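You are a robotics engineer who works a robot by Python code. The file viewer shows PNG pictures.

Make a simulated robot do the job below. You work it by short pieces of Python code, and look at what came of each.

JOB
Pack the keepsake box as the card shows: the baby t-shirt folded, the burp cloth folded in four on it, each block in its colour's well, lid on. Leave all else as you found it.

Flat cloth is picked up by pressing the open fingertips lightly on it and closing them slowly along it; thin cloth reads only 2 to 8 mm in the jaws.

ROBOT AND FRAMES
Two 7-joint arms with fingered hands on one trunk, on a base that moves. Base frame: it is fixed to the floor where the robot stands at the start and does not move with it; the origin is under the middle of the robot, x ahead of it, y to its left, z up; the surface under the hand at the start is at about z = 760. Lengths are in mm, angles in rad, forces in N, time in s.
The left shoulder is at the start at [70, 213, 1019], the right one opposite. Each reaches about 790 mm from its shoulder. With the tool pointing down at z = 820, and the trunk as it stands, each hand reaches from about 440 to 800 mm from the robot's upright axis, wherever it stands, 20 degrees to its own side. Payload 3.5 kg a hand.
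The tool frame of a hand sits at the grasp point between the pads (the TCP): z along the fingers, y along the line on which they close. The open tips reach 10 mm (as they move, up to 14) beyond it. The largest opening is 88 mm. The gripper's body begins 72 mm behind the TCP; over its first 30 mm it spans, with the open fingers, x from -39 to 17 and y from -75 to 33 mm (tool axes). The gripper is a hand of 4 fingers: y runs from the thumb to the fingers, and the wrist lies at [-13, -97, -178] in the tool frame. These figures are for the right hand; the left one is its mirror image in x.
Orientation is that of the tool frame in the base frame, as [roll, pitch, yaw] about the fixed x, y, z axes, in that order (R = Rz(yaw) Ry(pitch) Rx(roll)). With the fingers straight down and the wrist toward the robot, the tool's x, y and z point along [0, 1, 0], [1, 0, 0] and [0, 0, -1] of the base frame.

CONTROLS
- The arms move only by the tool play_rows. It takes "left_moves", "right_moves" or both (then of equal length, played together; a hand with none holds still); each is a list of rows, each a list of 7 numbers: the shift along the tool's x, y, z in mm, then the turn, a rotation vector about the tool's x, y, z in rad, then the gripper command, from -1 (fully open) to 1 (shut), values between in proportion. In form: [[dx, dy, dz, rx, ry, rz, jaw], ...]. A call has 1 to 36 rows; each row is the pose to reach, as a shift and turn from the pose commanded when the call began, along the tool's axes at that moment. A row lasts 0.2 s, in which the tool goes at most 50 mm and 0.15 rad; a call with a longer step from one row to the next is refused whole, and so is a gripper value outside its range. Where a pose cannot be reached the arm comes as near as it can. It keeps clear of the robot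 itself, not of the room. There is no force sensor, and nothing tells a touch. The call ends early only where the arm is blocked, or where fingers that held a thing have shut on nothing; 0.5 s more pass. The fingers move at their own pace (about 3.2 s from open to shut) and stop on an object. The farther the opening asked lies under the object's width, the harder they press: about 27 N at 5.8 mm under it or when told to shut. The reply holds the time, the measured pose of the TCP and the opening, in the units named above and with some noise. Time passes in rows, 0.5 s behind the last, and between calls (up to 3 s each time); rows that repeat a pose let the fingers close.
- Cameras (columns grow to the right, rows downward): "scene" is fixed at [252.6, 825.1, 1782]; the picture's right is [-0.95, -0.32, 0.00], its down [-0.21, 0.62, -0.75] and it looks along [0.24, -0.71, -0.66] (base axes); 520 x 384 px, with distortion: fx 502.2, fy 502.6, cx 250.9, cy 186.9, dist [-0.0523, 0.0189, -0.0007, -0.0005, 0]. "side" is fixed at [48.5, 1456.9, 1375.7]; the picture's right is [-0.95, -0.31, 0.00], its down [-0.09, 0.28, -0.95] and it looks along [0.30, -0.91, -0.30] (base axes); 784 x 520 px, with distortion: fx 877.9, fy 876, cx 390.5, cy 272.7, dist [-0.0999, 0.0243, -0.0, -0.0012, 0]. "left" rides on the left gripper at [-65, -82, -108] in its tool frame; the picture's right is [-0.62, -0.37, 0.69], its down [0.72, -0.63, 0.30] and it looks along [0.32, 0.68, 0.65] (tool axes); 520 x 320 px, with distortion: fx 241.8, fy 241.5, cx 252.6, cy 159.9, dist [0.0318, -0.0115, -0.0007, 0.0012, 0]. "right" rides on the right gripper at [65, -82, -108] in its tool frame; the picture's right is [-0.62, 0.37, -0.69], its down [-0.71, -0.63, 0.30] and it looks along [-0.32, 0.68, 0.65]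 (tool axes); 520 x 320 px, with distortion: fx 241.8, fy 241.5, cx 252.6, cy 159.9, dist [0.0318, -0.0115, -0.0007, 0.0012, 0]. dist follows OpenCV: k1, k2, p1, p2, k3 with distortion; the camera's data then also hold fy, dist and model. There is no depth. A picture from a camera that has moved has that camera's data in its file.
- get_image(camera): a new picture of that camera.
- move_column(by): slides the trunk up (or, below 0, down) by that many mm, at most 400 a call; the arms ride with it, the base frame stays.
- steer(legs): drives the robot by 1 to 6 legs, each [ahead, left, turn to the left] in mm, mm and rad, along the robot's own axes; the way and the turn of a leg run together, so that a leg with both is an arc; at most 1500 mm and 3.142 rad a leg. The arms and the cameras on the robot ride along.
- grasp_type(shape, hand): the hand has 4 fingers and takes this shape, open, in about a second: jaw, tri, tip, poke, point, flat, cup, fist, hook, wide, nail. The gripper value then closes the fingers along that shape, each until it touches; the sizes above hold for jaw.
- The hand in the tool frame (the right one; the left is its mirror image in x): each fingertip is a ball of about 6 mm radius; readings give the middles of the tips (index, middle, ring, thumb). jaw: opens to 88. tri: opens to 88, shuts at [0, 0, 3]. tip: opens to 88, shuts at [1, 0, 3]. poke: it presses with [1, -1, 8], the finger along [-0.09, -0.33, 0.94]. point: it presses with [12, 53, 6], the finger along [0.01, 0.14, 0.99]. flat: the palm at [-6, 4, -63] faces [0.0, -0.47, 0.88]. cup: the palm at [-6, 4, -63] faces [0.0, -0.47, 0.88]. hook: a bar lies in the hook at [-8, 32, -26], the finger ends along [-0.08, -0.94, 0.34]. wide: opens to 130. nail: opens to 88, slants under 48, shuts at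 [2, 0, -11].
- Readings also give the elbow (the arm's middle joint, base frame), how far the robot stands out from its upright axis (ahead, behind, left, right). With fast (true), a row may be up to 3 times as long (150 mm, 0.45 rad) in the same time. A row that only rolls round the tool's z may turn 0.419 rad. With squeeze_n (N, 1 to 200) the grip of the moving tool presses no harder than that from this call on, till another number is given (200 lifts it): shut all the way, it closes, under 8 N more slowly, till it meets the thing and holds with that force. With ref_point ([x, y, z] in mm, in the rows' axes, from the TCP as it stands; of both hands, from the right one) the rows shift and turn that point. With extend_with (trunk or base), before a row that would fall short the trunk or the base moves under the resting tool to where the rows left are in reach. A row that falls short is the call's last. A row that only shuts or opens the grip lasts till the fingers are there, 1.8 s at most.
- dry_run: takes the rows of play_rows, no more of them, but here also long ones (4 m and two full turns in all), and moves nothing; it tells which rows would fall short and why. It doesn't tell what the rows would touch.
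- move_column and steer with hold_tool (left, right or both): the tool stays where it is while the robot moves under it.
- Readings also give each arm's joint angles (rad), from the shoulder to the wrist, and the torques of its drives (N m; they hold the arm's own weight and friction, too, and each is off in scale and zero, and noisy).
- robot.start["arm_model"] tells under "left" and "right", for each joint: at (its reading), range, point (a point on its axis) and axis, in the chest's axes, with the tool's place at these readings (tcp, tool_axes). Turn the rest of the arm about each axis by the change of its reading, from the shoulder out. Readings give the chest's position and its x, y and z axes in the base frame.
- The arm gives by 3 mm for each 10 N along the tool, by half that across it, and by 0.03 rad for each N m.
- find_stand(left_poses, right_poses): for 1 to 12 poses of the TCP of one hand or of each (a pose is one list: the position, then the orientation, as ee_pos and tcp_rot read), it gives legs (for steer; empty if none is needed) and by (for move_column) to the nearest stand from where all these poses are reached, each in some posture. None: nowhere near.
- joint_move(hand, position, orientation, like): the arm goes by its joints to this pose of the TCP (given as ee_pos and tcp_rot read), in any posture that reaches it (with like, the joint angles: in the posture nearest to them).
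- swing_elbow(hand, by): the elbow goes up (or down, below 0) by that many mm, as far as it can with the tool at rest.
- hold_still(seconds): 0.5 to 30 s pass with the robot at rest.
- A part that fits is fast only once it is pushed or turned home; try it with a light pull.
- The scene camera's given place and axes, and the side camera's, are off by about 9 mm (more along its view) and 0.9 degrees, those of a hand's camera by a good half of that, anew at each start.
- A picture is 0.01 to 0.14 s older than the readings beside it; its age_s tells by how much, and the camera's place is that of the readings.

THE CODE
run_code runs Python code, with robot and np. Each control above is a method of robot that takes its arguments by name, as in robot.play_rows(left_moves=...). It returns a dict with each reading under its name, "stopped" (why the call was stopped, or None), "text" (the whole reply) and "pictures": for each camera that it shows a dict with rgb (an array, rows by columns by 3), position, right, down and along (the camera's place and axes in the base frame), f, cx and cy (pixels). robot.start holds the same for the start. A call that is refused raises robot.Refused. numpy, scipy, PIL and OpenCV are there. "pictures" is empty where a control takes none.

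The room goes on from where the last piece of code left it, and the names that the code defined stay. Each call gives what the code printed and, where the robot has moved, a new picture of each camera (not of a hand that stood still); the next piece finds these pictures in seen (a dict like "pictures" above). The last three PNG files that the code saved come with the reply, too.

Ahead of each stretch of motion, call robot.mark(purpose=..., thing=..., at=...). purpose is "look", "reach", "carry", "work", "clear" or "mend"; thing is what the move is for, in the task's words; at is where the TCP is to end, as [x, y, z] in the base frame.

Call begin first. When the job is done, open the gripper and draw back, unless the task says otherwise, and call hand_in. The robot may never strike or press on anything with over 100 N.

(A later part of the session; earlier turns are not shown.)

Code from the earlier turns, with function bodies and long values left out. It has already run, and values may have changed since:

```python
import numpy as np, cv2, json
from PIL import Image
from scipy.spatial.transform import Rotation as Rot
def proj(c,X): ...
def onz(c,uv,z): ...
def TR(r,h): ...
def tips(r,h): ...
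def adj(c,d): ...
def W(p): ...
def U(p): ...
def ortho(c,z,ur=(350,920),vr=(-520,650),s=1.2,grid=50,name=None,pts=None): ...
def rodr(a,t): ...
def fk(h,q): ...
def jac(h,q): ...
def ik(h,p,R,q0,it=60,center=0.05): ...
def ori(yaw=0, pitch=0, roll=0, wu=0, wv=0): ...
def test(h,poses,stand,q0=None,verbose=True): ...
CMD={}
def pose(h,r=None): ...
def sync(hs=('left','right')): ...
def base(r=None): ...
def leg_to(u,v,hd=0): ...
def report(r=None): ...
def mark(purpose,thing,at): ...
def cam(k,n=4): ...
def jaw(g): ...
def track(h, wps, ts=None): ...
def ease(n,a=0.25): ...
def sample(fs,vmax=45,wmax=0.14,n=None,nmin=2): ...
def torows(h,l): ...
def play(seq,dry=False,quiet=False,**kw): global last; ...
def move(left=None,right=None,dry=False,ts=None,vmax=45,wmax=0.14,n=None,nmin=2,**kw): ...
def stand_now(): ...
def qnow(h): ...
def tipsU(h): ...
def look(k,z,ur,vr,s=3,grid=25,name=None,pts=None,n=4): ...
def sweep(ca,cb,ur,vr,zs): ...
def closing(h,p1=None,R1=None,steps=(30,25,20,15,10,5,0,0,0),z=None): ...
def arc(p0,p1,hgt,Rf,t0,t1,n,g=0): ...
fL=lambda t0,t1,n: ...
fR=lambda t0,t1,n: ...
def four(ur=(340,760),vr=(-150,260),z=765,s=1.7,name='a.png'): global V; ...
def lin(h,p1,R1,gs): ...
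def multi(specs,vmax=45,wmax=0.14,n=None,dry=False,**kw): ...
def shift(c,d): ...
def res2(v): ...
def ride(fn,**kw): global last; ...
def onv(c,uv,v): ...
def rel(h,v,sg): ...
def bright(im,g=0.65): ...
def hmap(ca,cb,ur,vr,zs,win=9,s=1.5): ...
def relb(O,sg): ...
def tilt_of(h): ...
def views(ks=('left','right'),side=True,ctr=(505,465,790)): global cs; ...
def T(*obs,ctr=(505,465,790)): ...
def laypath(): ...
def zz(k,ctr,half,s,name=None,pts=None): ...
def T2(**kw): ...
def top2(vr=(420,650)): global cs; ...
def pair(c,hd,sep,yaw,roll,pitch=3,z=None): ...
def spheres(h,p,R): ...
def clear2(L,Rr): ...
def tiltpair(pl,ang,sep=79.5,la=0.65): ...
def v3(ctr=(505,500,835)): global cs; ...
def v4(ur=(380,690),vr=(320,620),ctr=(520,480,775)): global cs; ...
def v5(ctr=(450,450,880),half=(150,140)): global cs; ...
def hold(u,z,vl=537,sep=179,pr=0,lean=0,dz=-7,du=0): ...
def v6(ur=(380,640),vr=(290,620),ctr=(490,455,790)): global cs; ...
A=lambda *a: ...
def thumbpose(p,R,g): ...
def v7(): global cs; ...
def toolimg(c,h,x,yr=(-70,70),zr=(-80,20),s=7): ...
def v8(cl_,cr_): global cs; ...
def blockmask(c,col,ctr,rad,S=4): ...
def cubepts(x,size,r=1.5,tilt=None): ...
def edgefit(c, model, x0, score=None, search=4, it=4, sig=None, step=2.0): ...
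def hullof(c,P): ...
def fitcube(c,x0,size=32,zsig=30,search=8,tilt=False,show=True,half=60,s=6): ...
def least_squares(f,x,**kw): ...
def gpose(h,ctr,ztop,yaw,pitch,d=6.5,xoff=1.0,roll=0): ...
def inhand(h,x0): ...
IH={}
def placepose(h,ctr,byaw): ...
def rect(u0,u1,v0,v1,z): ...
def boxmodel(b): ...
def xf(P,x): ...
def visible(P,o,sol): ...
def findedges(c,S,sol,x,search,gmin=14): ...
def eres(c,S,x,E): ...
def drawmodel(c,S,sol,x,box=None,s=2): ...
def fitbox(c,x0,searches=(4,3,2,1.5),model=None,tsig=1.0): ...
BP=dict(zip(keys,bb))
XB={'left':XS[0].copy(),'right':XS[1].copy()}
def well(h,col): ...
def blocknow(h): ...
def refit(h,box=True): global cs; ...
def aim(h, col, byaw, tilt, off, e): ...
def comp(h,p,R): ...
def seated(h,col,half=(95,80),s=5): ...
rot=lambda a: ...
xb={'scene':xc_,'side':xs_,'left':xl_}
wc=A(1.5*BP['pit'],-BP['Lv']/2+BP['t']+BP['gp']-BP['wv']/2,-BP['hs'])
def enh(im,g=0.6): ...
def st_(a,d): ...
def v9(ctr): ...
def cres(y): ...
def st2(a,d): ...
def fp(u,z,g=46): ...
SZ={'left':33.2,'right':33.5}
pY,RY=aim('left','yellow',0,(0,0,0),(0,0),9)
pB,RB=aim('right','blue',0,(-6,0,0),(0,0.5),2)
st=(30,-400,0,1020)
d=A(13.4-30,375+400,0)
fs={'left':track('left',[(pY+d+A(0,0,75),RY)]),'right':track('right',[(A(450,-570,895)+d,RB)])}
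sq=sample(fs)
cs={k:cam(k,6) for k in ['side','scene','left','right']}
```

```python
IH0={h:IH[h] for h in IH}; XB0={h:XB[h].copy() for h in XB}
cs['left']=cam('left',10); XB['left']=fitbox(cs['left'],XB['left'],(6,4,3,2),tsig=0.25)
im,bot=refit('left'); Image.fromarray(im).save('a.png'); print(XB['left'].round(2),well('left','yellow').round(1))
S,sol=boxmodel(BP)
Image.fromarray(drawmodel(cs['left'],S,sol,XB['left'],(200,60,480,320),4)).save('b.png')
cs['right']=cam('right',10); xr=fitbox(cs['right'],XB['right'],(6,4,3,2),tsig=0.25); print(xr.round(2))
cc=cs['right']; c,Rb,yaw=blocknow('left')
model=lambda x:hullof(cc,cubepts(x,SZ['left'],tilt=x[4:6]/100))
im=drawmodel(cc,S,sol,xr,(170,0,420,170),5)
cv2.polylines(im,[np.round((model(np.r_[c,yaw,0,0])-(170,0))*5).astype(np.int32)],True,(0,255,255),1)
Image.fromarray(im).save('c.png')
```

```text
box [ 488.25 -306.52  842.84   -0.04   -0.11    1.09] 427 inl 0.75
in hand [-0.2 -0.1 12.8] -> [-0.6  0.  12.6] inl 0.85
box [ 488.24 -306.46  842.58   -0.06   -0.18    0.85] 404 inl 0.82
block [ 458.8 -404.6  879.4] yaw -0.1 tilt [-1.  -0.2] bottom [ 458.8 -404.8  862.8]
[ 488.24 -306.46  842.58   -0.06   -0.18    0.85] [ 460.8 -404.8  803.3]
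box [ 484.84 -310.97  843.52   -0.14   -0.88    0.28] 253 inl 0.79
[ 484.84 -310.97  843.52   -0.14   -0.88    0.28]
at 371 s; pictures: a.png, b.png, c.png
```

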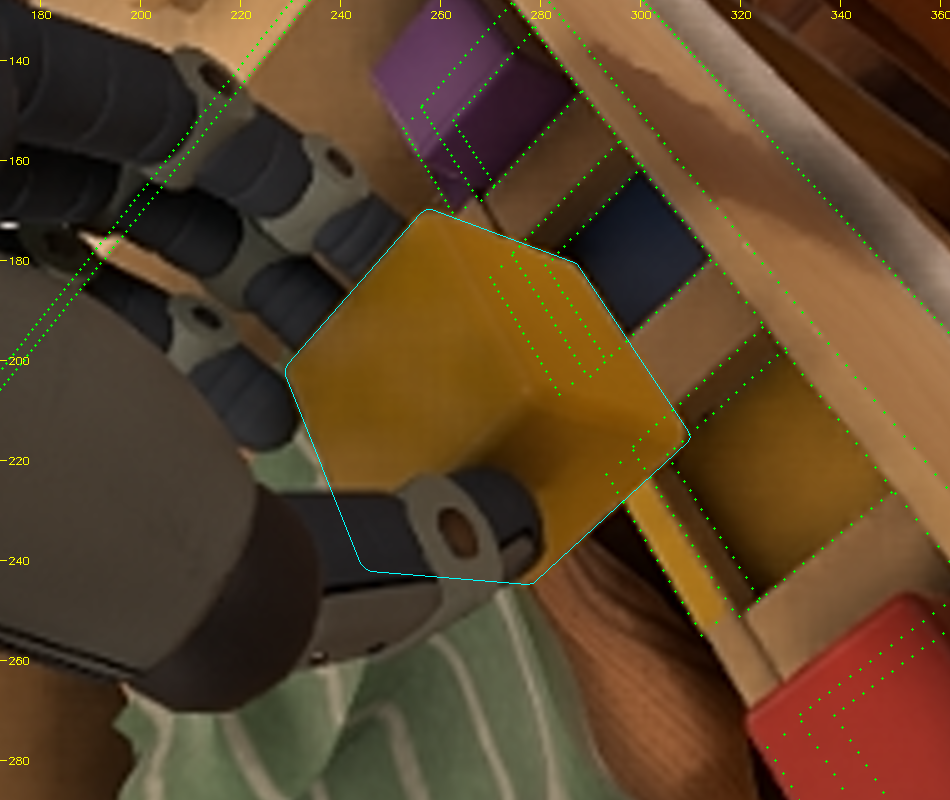

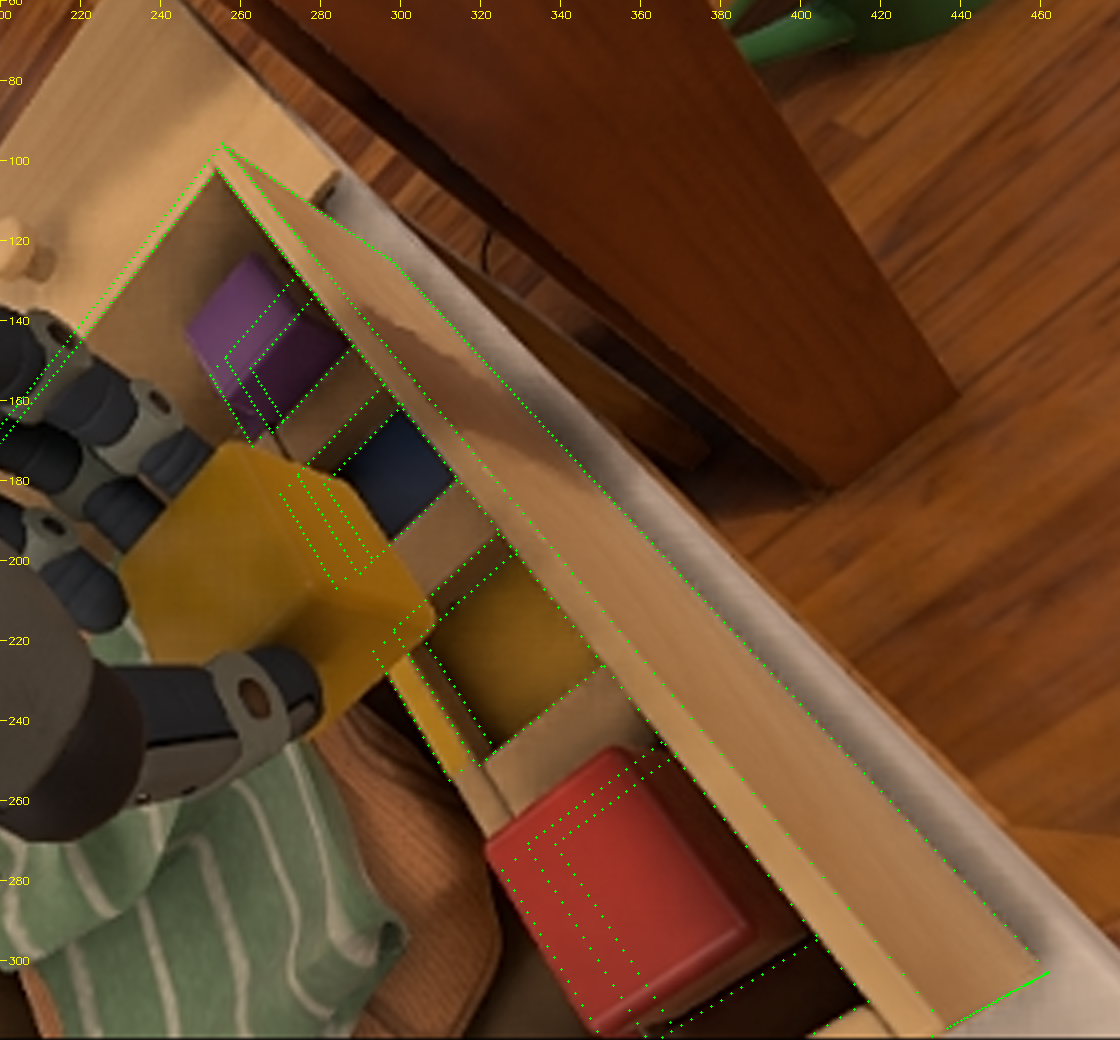

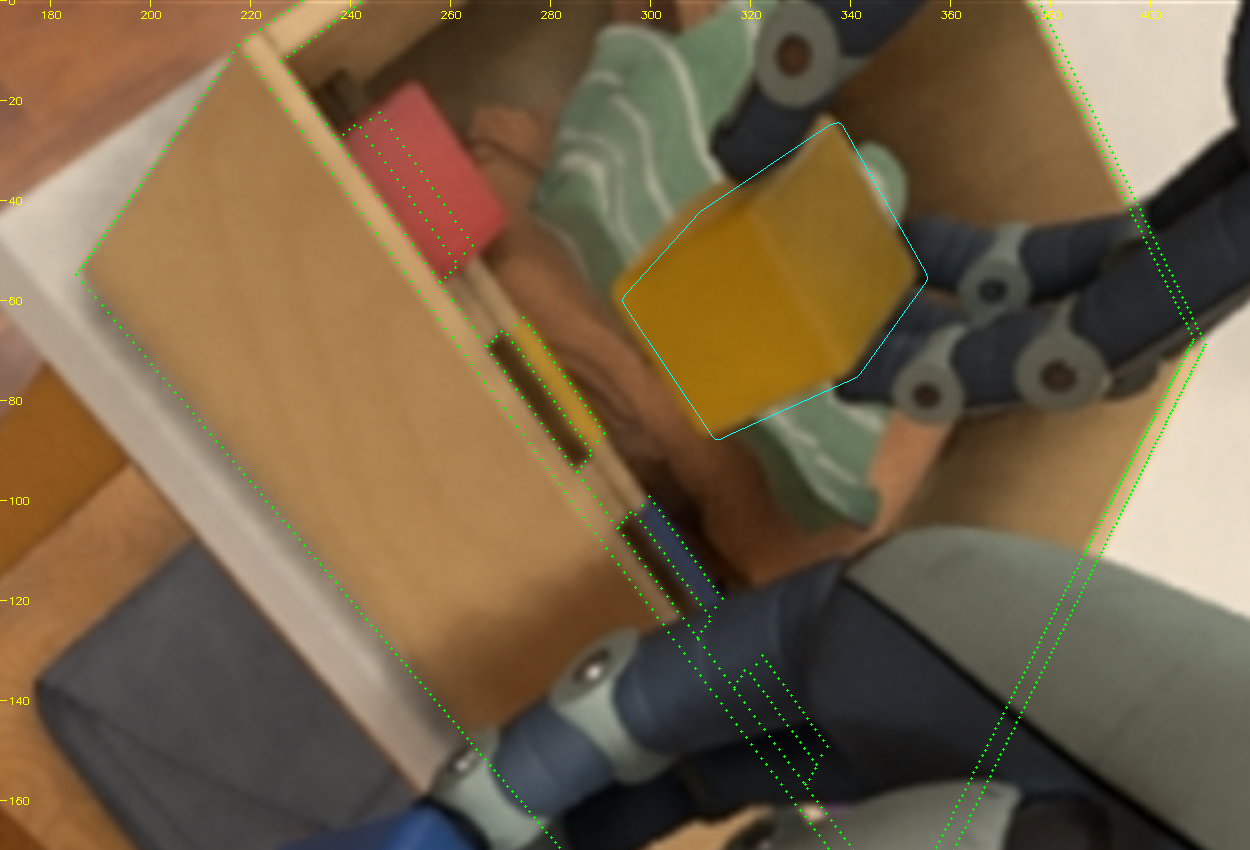

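```python
def blockin(k,h,c0=None,sr=4):
    cc=cs[k]; c,Rb,yaw=blocknow(h); c=c if c0 is None else c0
    tl=Rot.from_matrix(Rb@Rot.from_euler('z',-yaw,degrees=True).as_matrix()).as_rotvec()
    model=lambda x:hullof(cc,cubepts(x,SZ[h],tilt=x[4:6]/100))
    x,Q,q=edgefit(cc,model,np.r_[c,yaw,tl[:2]*100],cc['rgb'].astype(np.float32),sr,4,[4,4,4,1,1,1],step=1.0)
    return x,q,model
x,q,model=blockin('right','left',blocknow('left')[0]+A(-3,-4,0)); XB['right']=xr
print(x.round(1),q,'rel to well',(x[:3]-well('right','yellow')).round(1))
im=drawmodel(cs['right'],S,sol,xr,(240,0,380,120),7)
cv2.polylines(im,[np.round((model(x)-(240,0))*7).astype(np.int32)],True,(0,255,255),1)
Image.fromarray(im).save('c.png')
print('left rel',(blocknow('left')[0]-well('left','yellow')).round(1))
ims=[]
for k in ('scene','side'):
    cs[k]=cam(k,24); c0=blocknow('left')[0]+A(0,-2,-2)
    x,q,model=blockin(k,'left',c0,2)
    wk=xf(A(-27,wc[1],wc[2]),xb[k]); print(k,x.round(1),q,'rel',(x[:3]-wk).round(1))
    pp=proj(cs[k],W(x[None,:3]))[0]; bx=(int(pp[0]-25),int(pp[1]-20),int(pp[0]+25),int(pp[1]+40))
    im=drawmodel(cs[k],S,sol,xb[k],bx,14); cv2.polylines(im,[np.round((model(x)-bx[:2])*14).astype(np.int32)],True,(0,255,255),1); ims.append(im)
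Image.fromarray(np.hstack(ims)).save('a.png')
```

```text
[ 456.2 -407.2  880.1    0.4   -1.8    1.9] 0.8978102189781022 rel to well [-1.3  2.4 75.3]
left rel [-2.   0.3 76.1]
scene [ 458.4 -406.3  876.8   -0.2   -1.7   -0.3] 0.88 rel [-2.3  0.4 75.8]
side [ 459.  -406.3  876.6   -0.1   -1.7   -0.2] 0.875 rel [-2.7  0.2 76.5]
at 371 s; pictures: c.png, a.png
```

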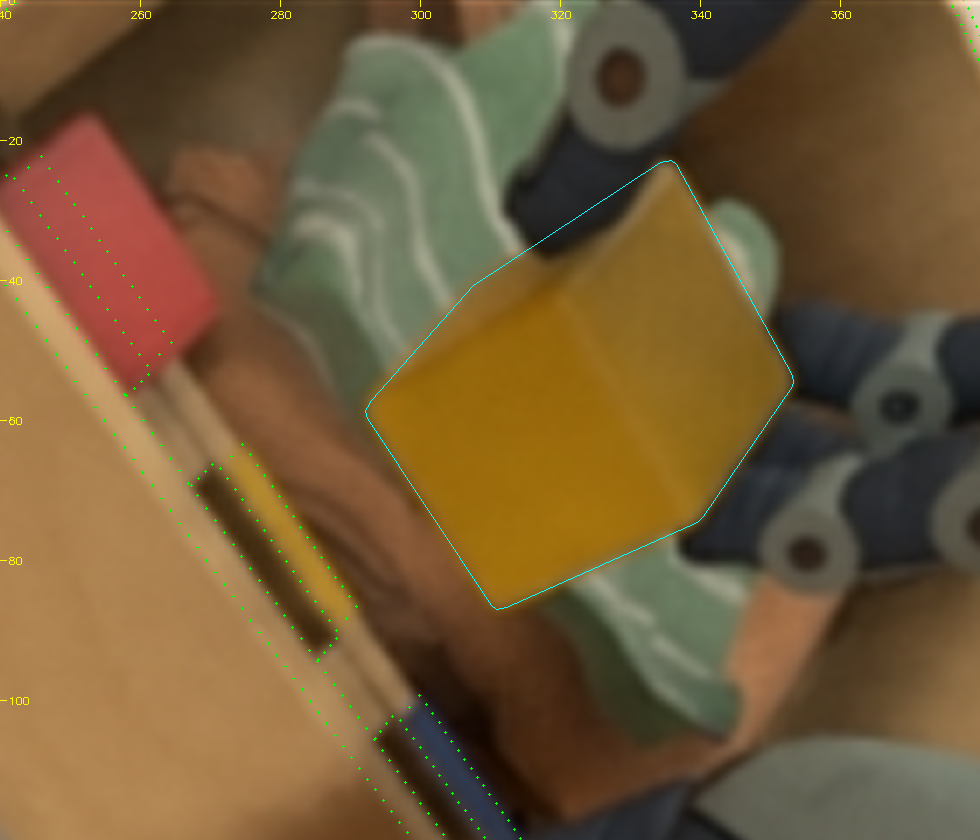

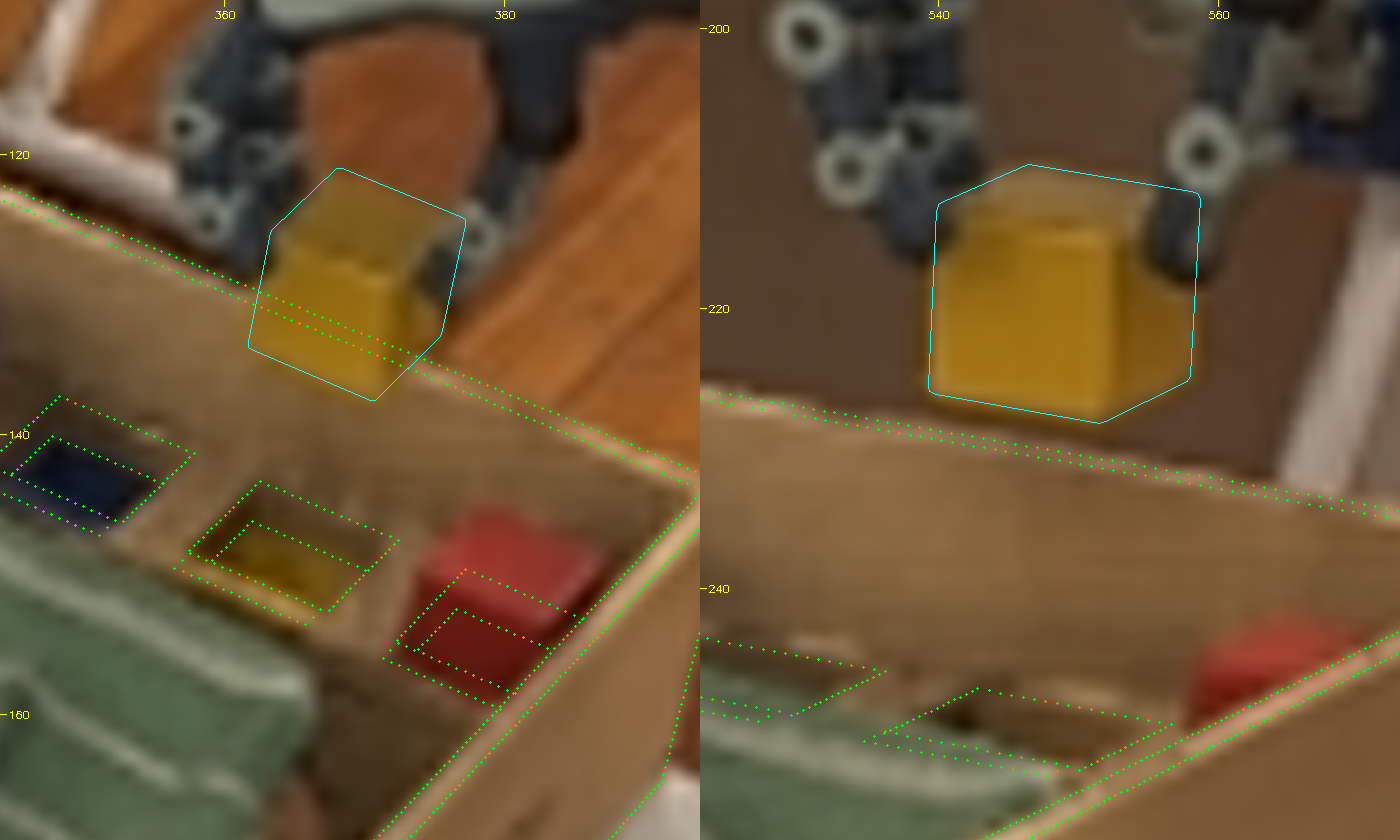

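```python
p,R=aim('left','yellow',-0.4,(0,0,0),(0.2,-0.5),-5); p,R=comp('left',p,R)
mark('carry','yellow block',p-A(0,0,15))
move(left=[(p+A(0,0,20),R),(p,R)],vmax=22)
im,bot=refit('left'); Image.fromarray(im).save('b.png'); print('rel',(bot-well('left','yellow')).round(1))
ims=[]
for k in ('scene','side'):
    cs[k]=cam(k,24); c0=blocknow('left')[0]+A(0,-1.7,-2.7)
    x,q,model=blockin(k,'left',c0,2)
    wk=xf(A(-27,wc[1],wc[2]),xb[k]); print(k,x.round(1),q,'rel',(x[:3]-wk).round(1))
    pp=proj(cs[k],W(x[None,:3]))[0]; bx=(int(pp[0]-25),int(pp[1]-25),int(pp[0]+25),int(pp[1]+25))
    im=drawmodel(cs[k],S,sol,xb[k],bx,14); cv2.polylines(im,[np.round((model(x)-bx[:2])*14).astype(np.int32)],True,(0,255,255),1); ims.append(im)
Image.fromarray(np.hstack(ims)).save('a.png')
```

```text
rows 4
t 372.6 stopped None base [  28.762 -400.864    0.005] chest z 1019.3
left [ 461.3 -406.2  837.4] meas-cmd [-1.  -2.9 -0.4] rot 0.007 gap 29.7 
   q [ 2.28 -0.01  1.13  2.07  1.17  0.13  0.45] tau [11.64, 2.41, 3.86, -2.14, 0.32, 0.37, 0.0] 
   tips [[-4.4, 21.7, 3.1], [9.8, 23.4, 3.4], [22.6, 16.4, -0.2], [-0.2, -19.2, 1.6]]
right [ 473.2 -562.5  893.9] meas-cmd [-1.3 -3.9 -0.8] rot 0.006 gap 31.7 
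   q [ 2.48  0.56  0.73  1.87  0.69 -0.72 -1.73] tau [12.63, -2.13, 5.32, -3.21, -0.44, -0.03, 0.02] 
   tips [[4.4, 22.0, 2.8], [-8.9, 23.1, 2.9], [-23.0, 17.4, 0.5], [1.3, -19.7, 1.4]]
in hand [-0.6  0.  12.6] -> [-0.7 -0.6 12.3] inl 0.81
box [ 488.5  -306.22  841.87   -0.23    0.03   -0.02] 279 inl 0.89
block [ 460.6 -406.6  825.1] yaw -0.5 tilt [ 0.2 -0.8] bottom [ 460.8 -406.5  808.5]
rel [-0.3 -2.1  6.3]
scene [ 462.  -407.8  822.    -0.5    0.3   -1.4] 0.8076923076923077 rel [ 1.3 -1.1 21.1]
side [ 461.5 -407.8  821.9   -0.5    0.4   -1.4] 0.868421052631579 rel [-0.1 -1.3 21.8]
at 373 s; pictures: scene, left, side, b.png, a.png
```

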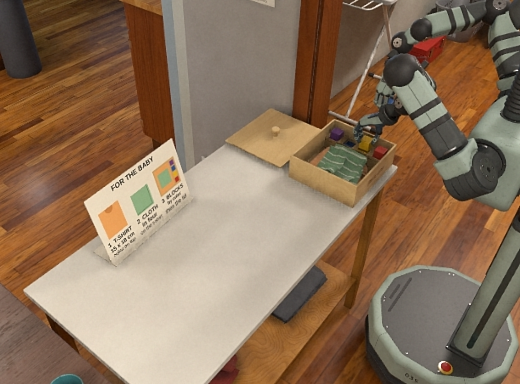

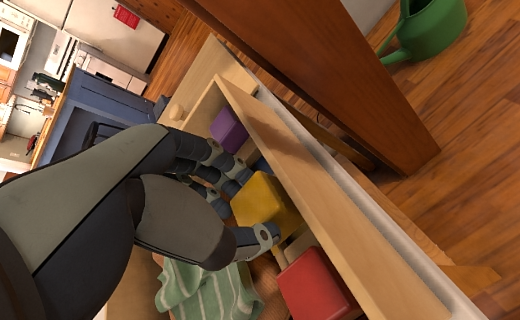

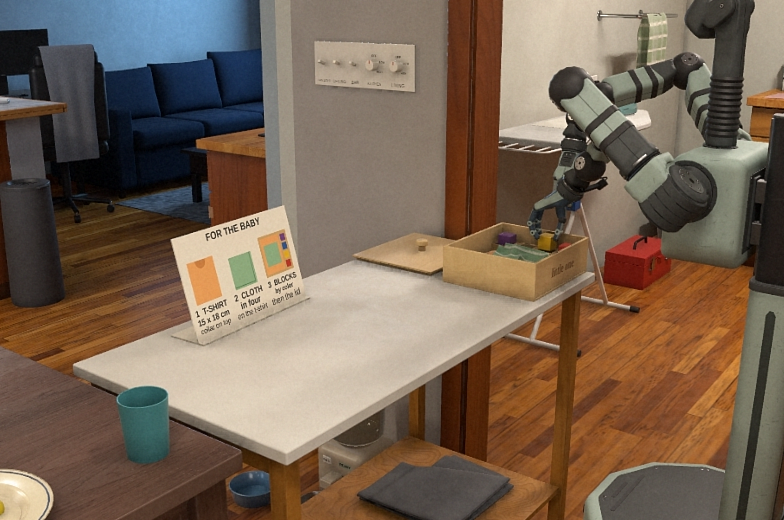

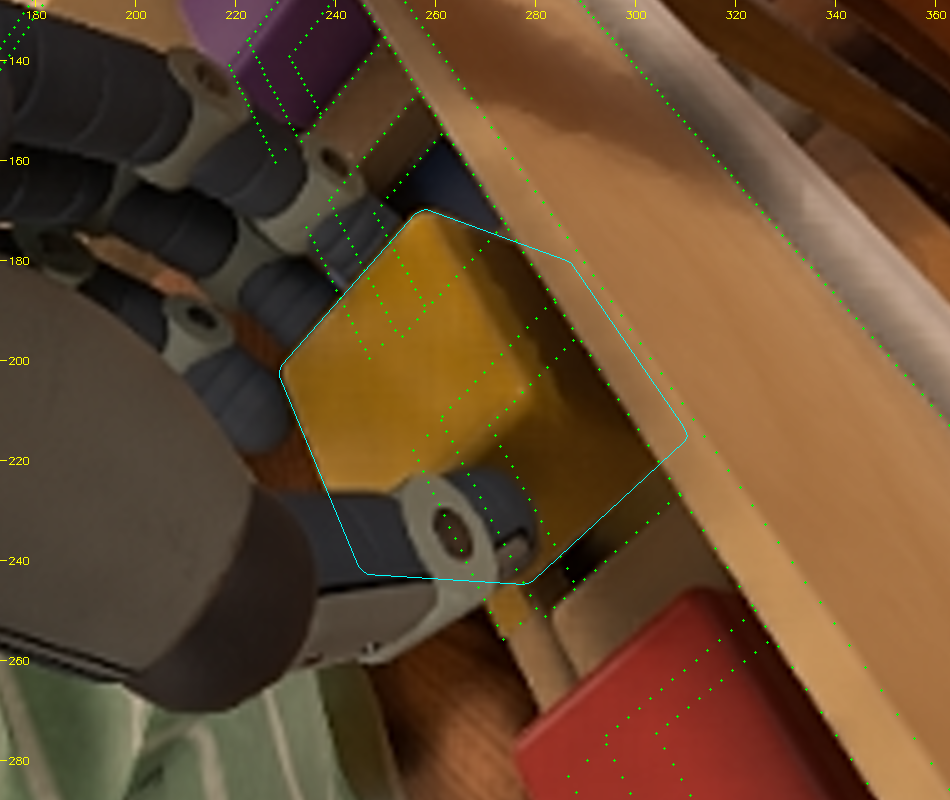

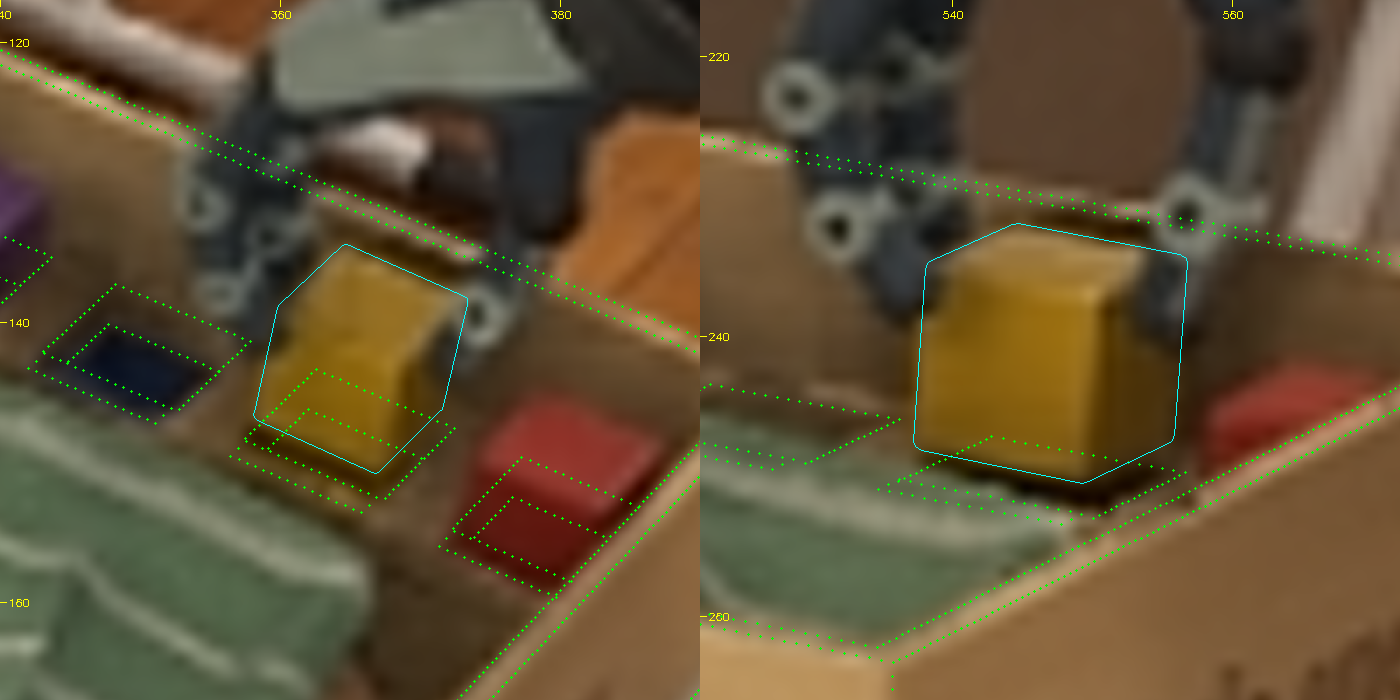

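```python
p,R=CMD['left']
mark('carry','yellow block',p+A(0,1.3,-16))
play({'left':[(p+A(-0.1,1.1,-1.5),R,26),(p+A(-0.1,1.3,-5),R,26),(p+A(-0.1,1.3,-9.5),R,26)]})
dz=(pose('left')[0]-CMD['left'][0])[2]
if dz<0.8:
    play({'left':[(p+A(-0.1,1.3,-13),R,26),(p+A(-0.1,1.3,-15.5),R,26)]})
cs['left']=cam('left',10); Image.fromarray(seated('left','yellow')).save('b.png'); v9((460,-404))
```

```text
rows 3
t 373.5 stopped None base [  28.667 -400.896    0.005] chest z 1019.3
left [ 461.7 -404.3  828.5] meas-cmd [-0.5 -2.3  0.2] rot 0.005 gap 29.7 
   q [ 2.26 -0.02  1.11  2.07  1.17  0.16  0.46] tau [10.65, 2.54, 3.53, -2.01, 0.21, 0.46, 0.02] 
   tips [[-4.4, 21.7, 3.1], [9.8, 23.4, 3.4], [22.6, 16.4, -0.2], [-0.2, -19.2, 1.6]]
right [ 473.4 -562.6  893.8] meas-cmd [-1.1 -3.9 -0.9] rot 0.006 gap 31.7 
   q [ 2.48  0.56  0.73  1.87  0.69 -0.72 -1.73] tau [12.36, -2.34, 5.39, -3.34, -0.43, -0.03, 0.03] 
   tips [[4.4, 22.0, 2.8], [-8.9, 23.1, 2.9], [-23.0, 17.4, 0.5], [1.3, -19.7, 1.4]]
rows 2
t 374.2 stopped None base [  28.667 -400.896    0.005] chest z 1019.3
left [ 461.1 -404.1  822.3] meas-cmd [-1.1 -2.2  0. ] rot 0.007 gap 29.7 
   q [ 2.25 -0.02  1.1   2.07  1.16  0.18  0.47] tau [10.65, 1.76, 3.25, -2.34, 0.24, 0.4, -0.11] 
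   tips [[-4.4, 21.7, 3.1], [9.8, 23.4, 3.4], [22.6, 16.4, -0.2], [-0.2, -19.2, 1.6]]
right [ 473.2 -562.5  893.9] meas-cmd [-1.3 -3.9 -0.8] rot 0.006 gap 31.7 
   q [ 2.48  0.56  0.73  1.87  0.69 -0.72 -1.73] tau [12.56, -1.77, 5.21, -3.2, -0.45, -0.05, 0.0] 
   tips [[4.4, 22.0, 2.8], [-8.9, 23.1, 2.9], [-23.0, 17.4, 0.5], [1.3, -19.7, 1.4]]
at 374 s; pictures: scene, left, side, b.png, a.png
```

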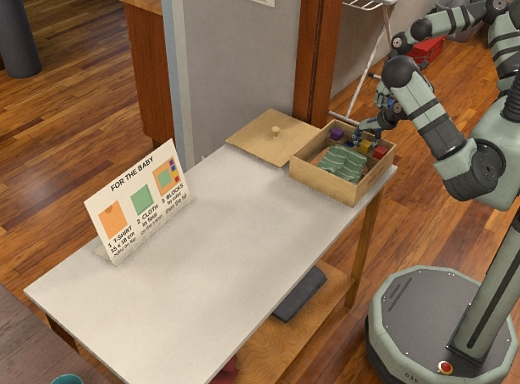

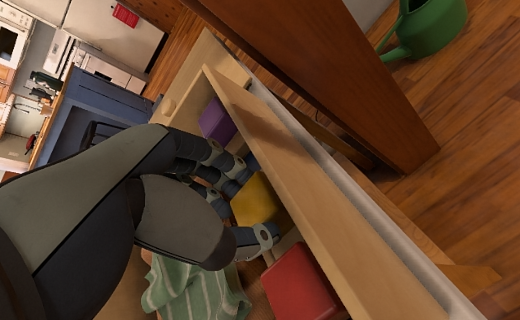

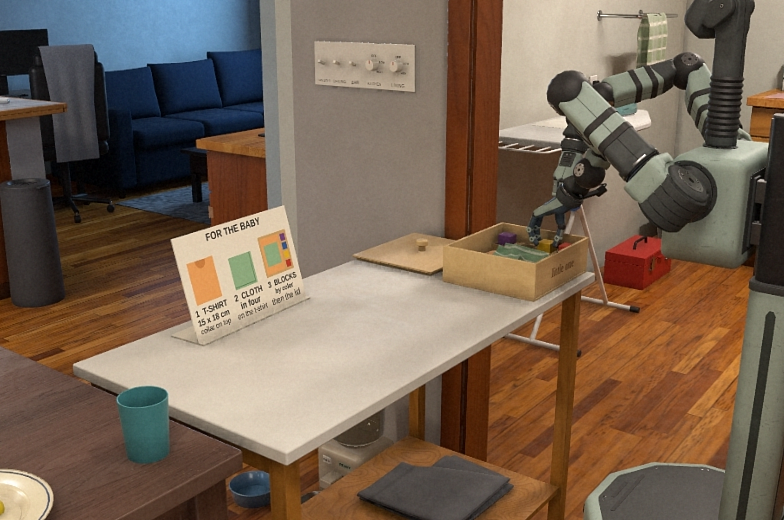

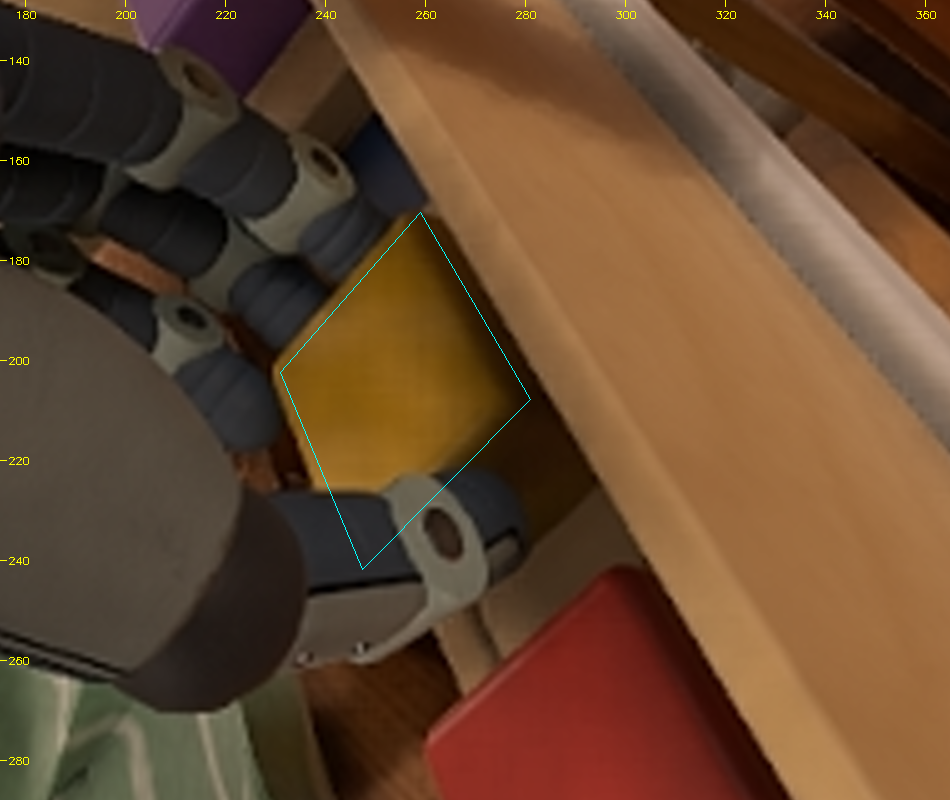

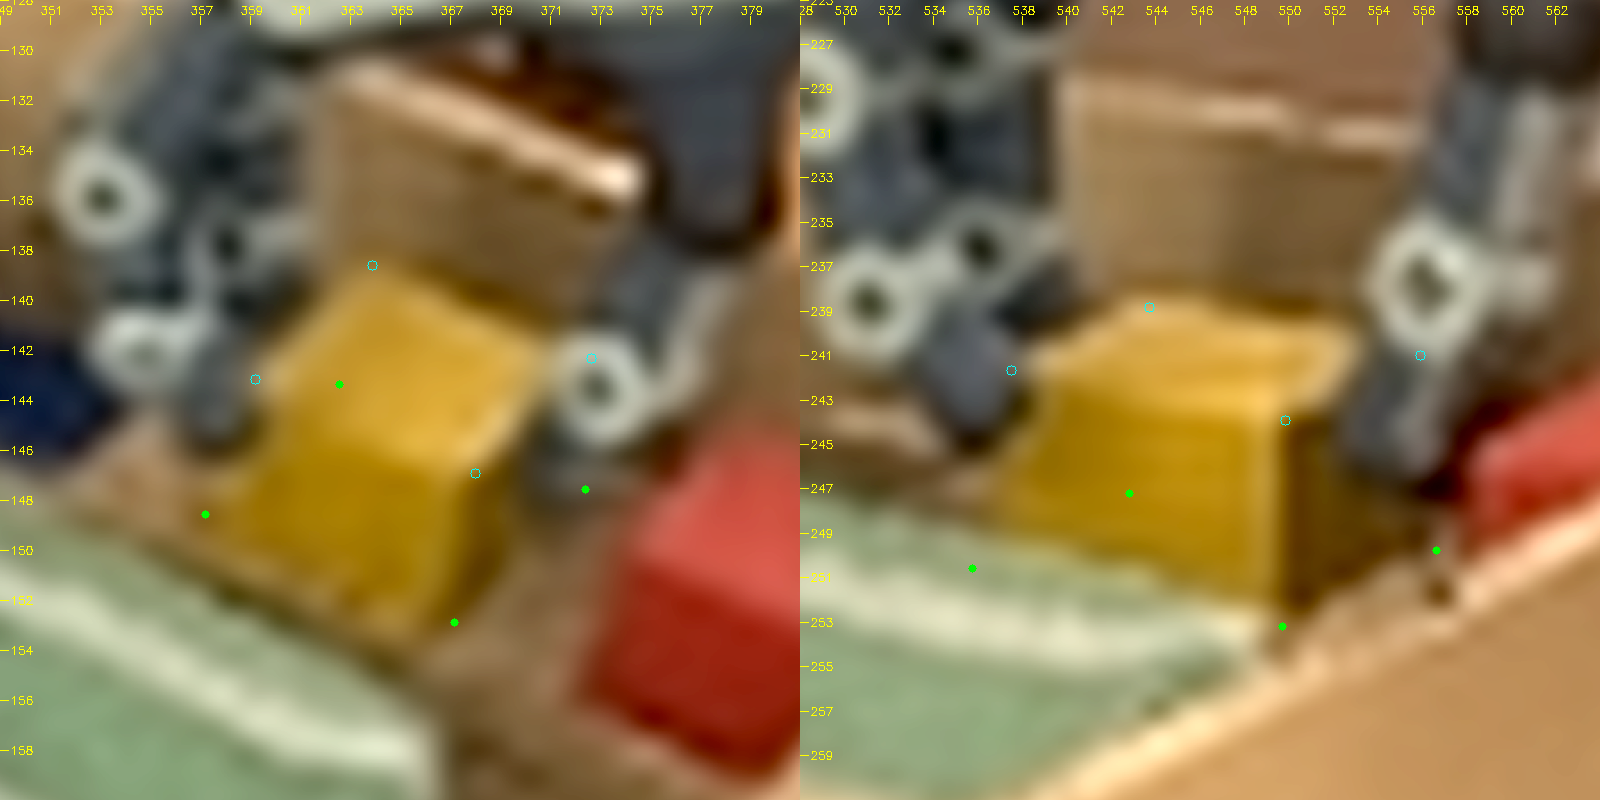

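```python
p,R=CMD['left']; pr,Rr=CMD['right']
mark('clear','yellow block',p+A(0,2,60))
play({'left':[(p+A(0,0,-0.7),R,34),(p+A(0.5,0,-0.7),R,38),(p+A(0.5,0.5,1),R,38),(p+A(0.5,1.5,12),R,38),(p+A(1,3,35),R,39),(p+A(8,8,58),R,42)]},quiet=True)
pB,RB=aim('right','blue',0,(-6,0,0),(0,0.5),-55)
fs={'left':track('left',[(A(540,-360,892),ori(0,0),48),(A(730,-312,868),ori(0,0),56)]),
    'right':track('right',[(pr+A(3,10,0),Rr),(pB+A(1.3,3.5,0),RB)],ts=[0.4,1])}
sq=sample(fs); cl=clear2(sq['left'],sq['right']); print(cl,pB)
test('left',[s[:2] for s in sq['left'][-2:]],stand_now(),qnow('left'))
assert min(cl)>30
mark('carry','blue block',pB)
play(sq)
cs={k:cam(k,10) for k in ['side','scene','left','right']}
Image.fromarray(cv2.resize(cs['left']['rgb'],None,fx=2.5,fy=2.5,interpolation=cv2.INTER_CUBIC)).save('a.png')
XB['right']=fitbox(cs['right'],XB['right'],(5,3,2),tsig=0.25)
im,bot=refit('right'); Image.fromarray(im).save('b.png'); print('rel',(bot-well('right','blue')).round(1))
Image.fromarray(drawmodel(cs['right'],S,sol,XB['right'],(100,0,420,280),4)).save('c.png')
```

```text
[64, 59, 56, 58, 60, 61, 62, 66, 71] [ 511.692 -407.194  879.791]
left [ 717. -314.  872.] err 0.0 0.000 q [ 2.    0.    0.78  0.88  0.8  -0.28 -0.5 ] marg 0.41 j2 elbow [ 369. -205. 1124.]
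left [ 730. -312.  868.] err 0.0 0.000 q [ 1.96 -0.05  0.68  0.76  0.73 -0.38 -0.47] marg 0.35 j2 elbow [ 372. -220. 1112.]
rows 9
t 379.2 stopped None base [  28.667 -400.896    0.005] chest z 1019.2
left [ 729.7 -314.2  868.5] meas-cmd [-0.3 -2.2  0.5] rot 0.004 gap 54.3 
   q [ 1.99  0.    0.8   0.85  0.82 -0.28 -0.52] tau [17.5, 0.46, 3.03, -3.71, -0.59, 0.45, 0.02] 
   tips [[-4.9, 34.4, 3.8], [9.2, 33.9, 2.6], [23.2, 33.7, -0.2], [-0.2, -34.1, 2.5]]
right [ 512.  -406.8  878.9] meas-cmd [-1.  -3.1 -0.9] rot 0.006 gap 30.8 
   q [ 2.27  0.14  0.9   1.54  0.6  -0.72 -1.48] tau [14.4, 1.85, 4.96, -3.57, -0.47, 0.04, 0.03] 
   tips [[4.4, 21.9, 3.9], [-10.0, 23.3, 2.5], [-23.0, 17.4, 0.5], [0.1, -20.5, 2.1]]
box [ 486.58 -312.07  844.45   -0.39   -1.36   -0.06] 433 inl 0.76
in hand [0.2 0.8 3.5] -> [0.7 0.1 2.7] inl 0.83
box [ 486.51 -312.06  844.38   -0.4    -1.37   -0.12] 418 inl 0.83
block [ 511.3 -407.5  876.3] yaw -0.7 tilt [-5.9 -1.3] bottom [ 511.7 -409.2  859.8]
rel [-1.2  1.9 53.7]
at 379 s; pictures: scene, right, left, side, a.png, b.png, c.png
```

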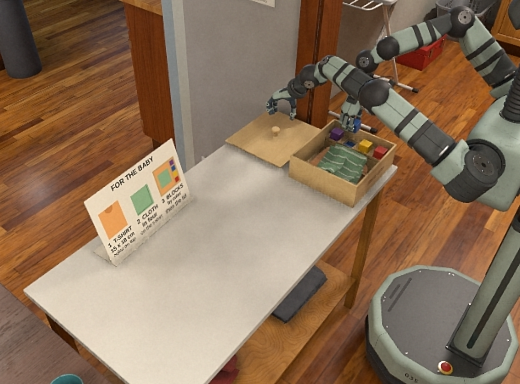

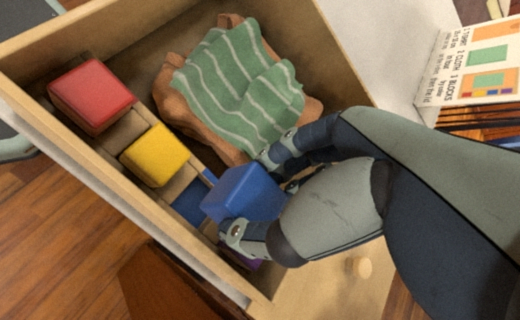

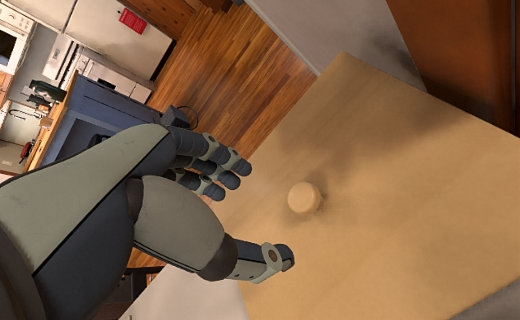

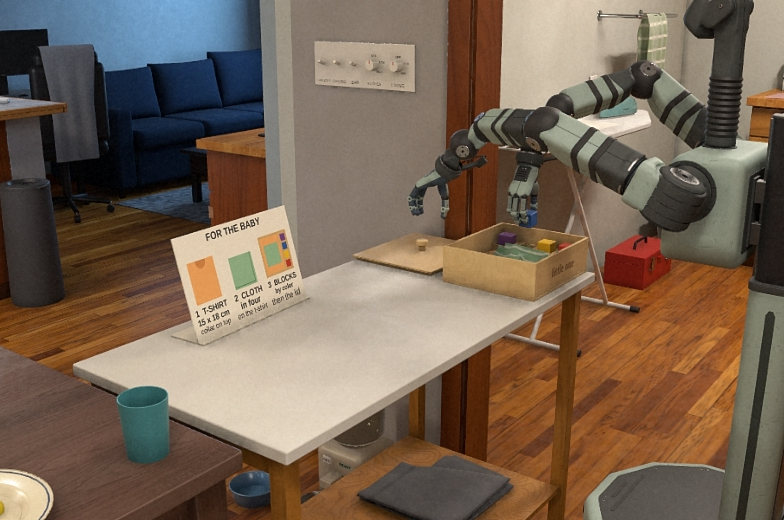

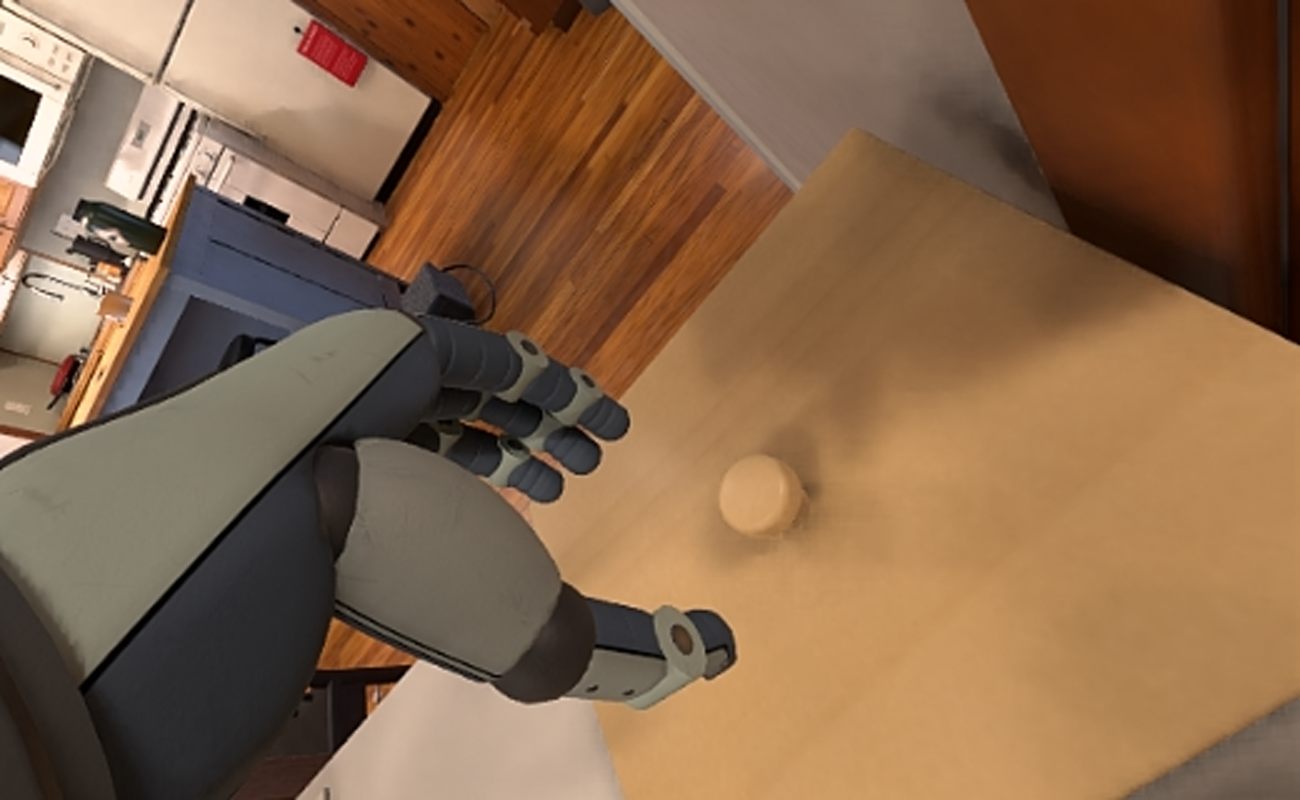

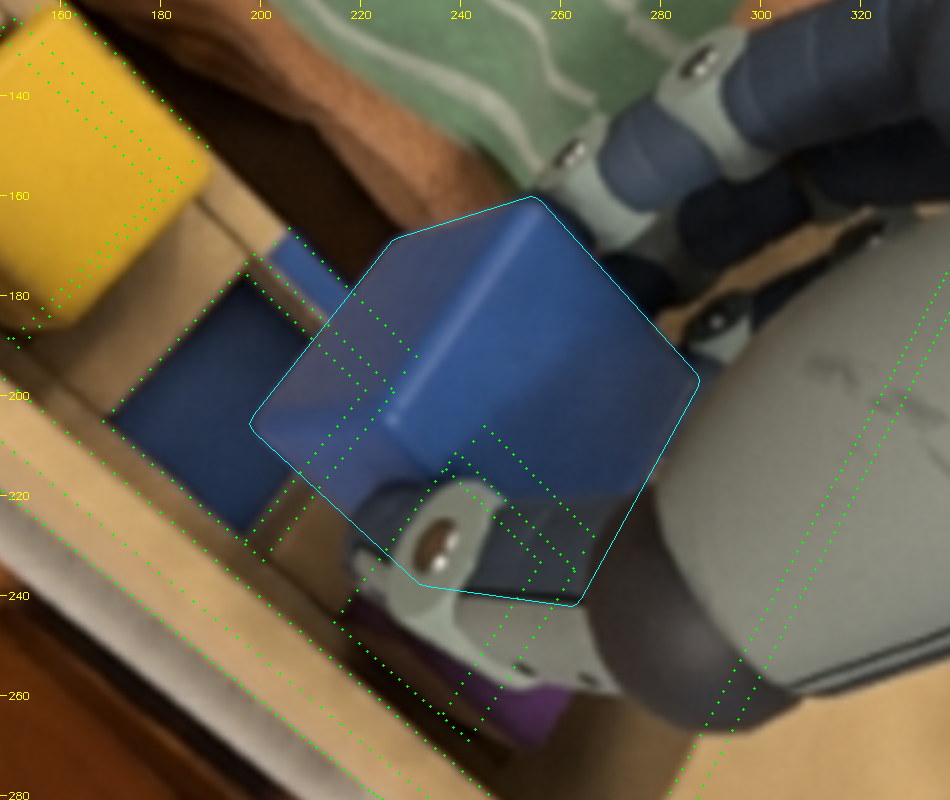

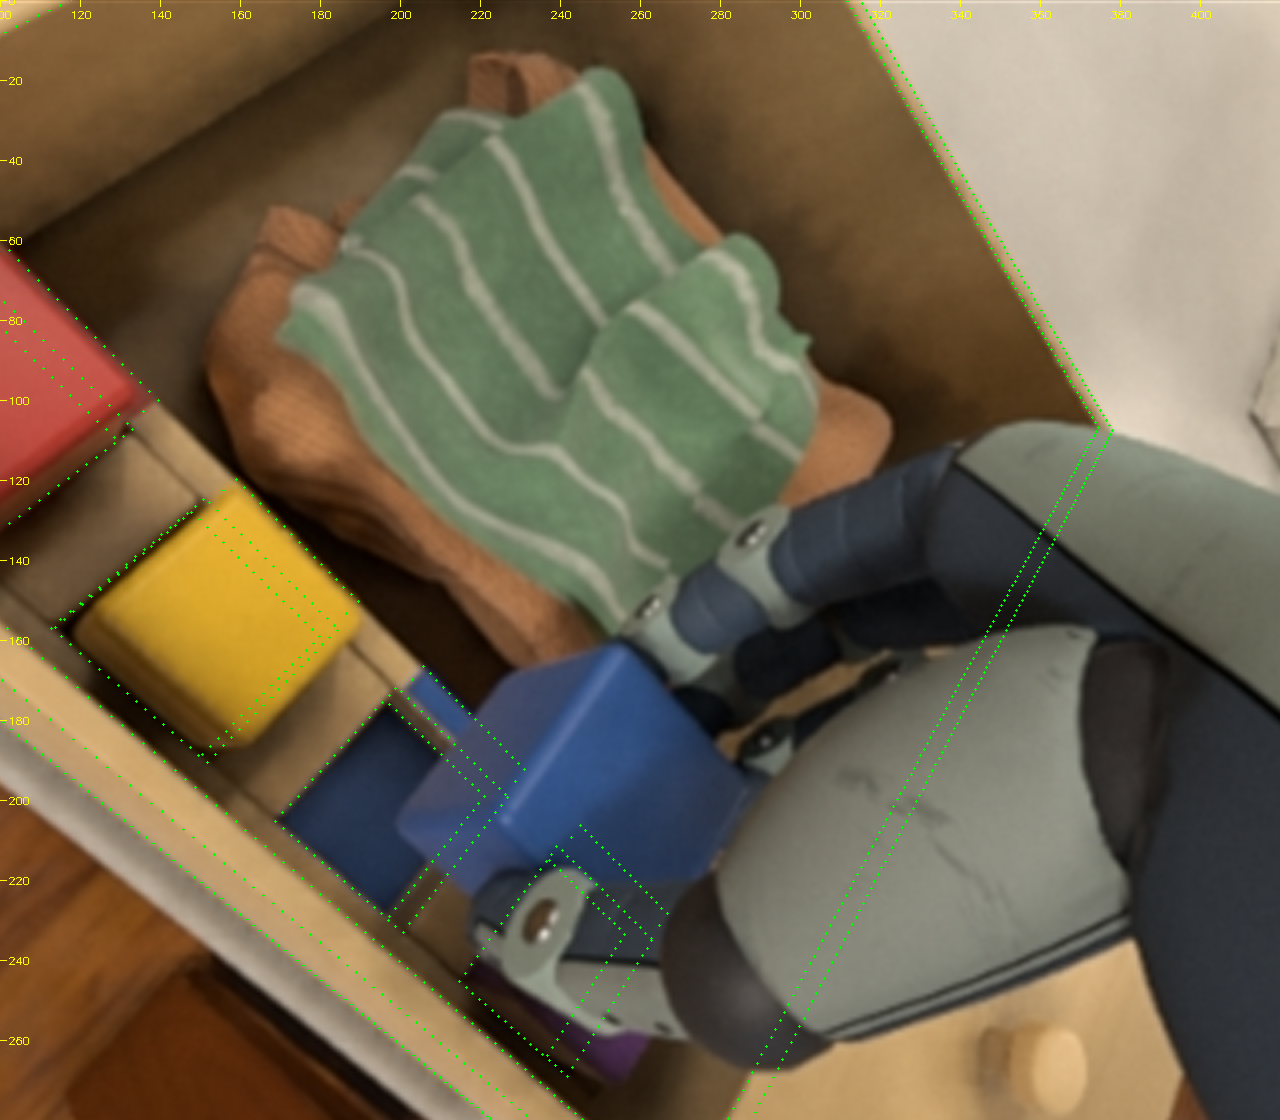

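```python
keepR=cs['right']; keepL=cs['left']
def xcheck(h,uw,d0):
    ims=[]
    for k in ('scene','side'):
        cs[k]=cam(k,24); c0=blocknow(h)[0]+d0
        x,q,model=blockin(k,h,c0,2)
        wk=xf(A(uw,wc[1],wc[2]),xb[k]); print(k,x.round(1),'%.2f'%q,'rel',(x[:3]-wk).round(1))
        pp=proj(cs[k],W(x[None,:3]))[0]; bx=(int(pp[0]-25),int(pp[1]-25),int(pp[0]+25),int(pp[1]+25))
        im=drawmodel(cs[k],S,sol,xb[k],bx,14); cv2.polylines(im,[np.round((model(x)-bx[:2])*14).astype(np.int32)],True,(0,255,255),1); ims.append(im)
    Image.fromarray(np.hstack(ims)).save('a.png')
print('right rel',(blocknow('right')[0]-well('right','blue')).round(1))
xcheck('right',27,A(2.3,4,-4.5))
p,R=aim('right','blue',0,(-6,-1.3,0),(0,0.5),-12); p,R=comp('right',p,R); print(p,CMD['right'][0])
print(tipsU('right') if True else 0)
```

```text
right rel [-1.6  3.6 70.2]
scene [ 514.6 -403.3  879.4   -0.6  -10.2   -2.3] 0.50 rel [-0.1  3.5 78.6]
side [ 513.6 -403.5  870.7   -0.5  -10.2   -2.3] 0.74 rel [-2.1  2.9 70.6]
[ 514.215 -405.03   838.131] [ 512.992 -403.694  879.791]
[[ 507.923 -387.158  868.406]
 [ 522.346 -385.609  869.333]
 [ 535.263 -390.795  873.086]
 [ 511.598 -426.98   883.246]]
at 379 s; pictures: a.png
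```

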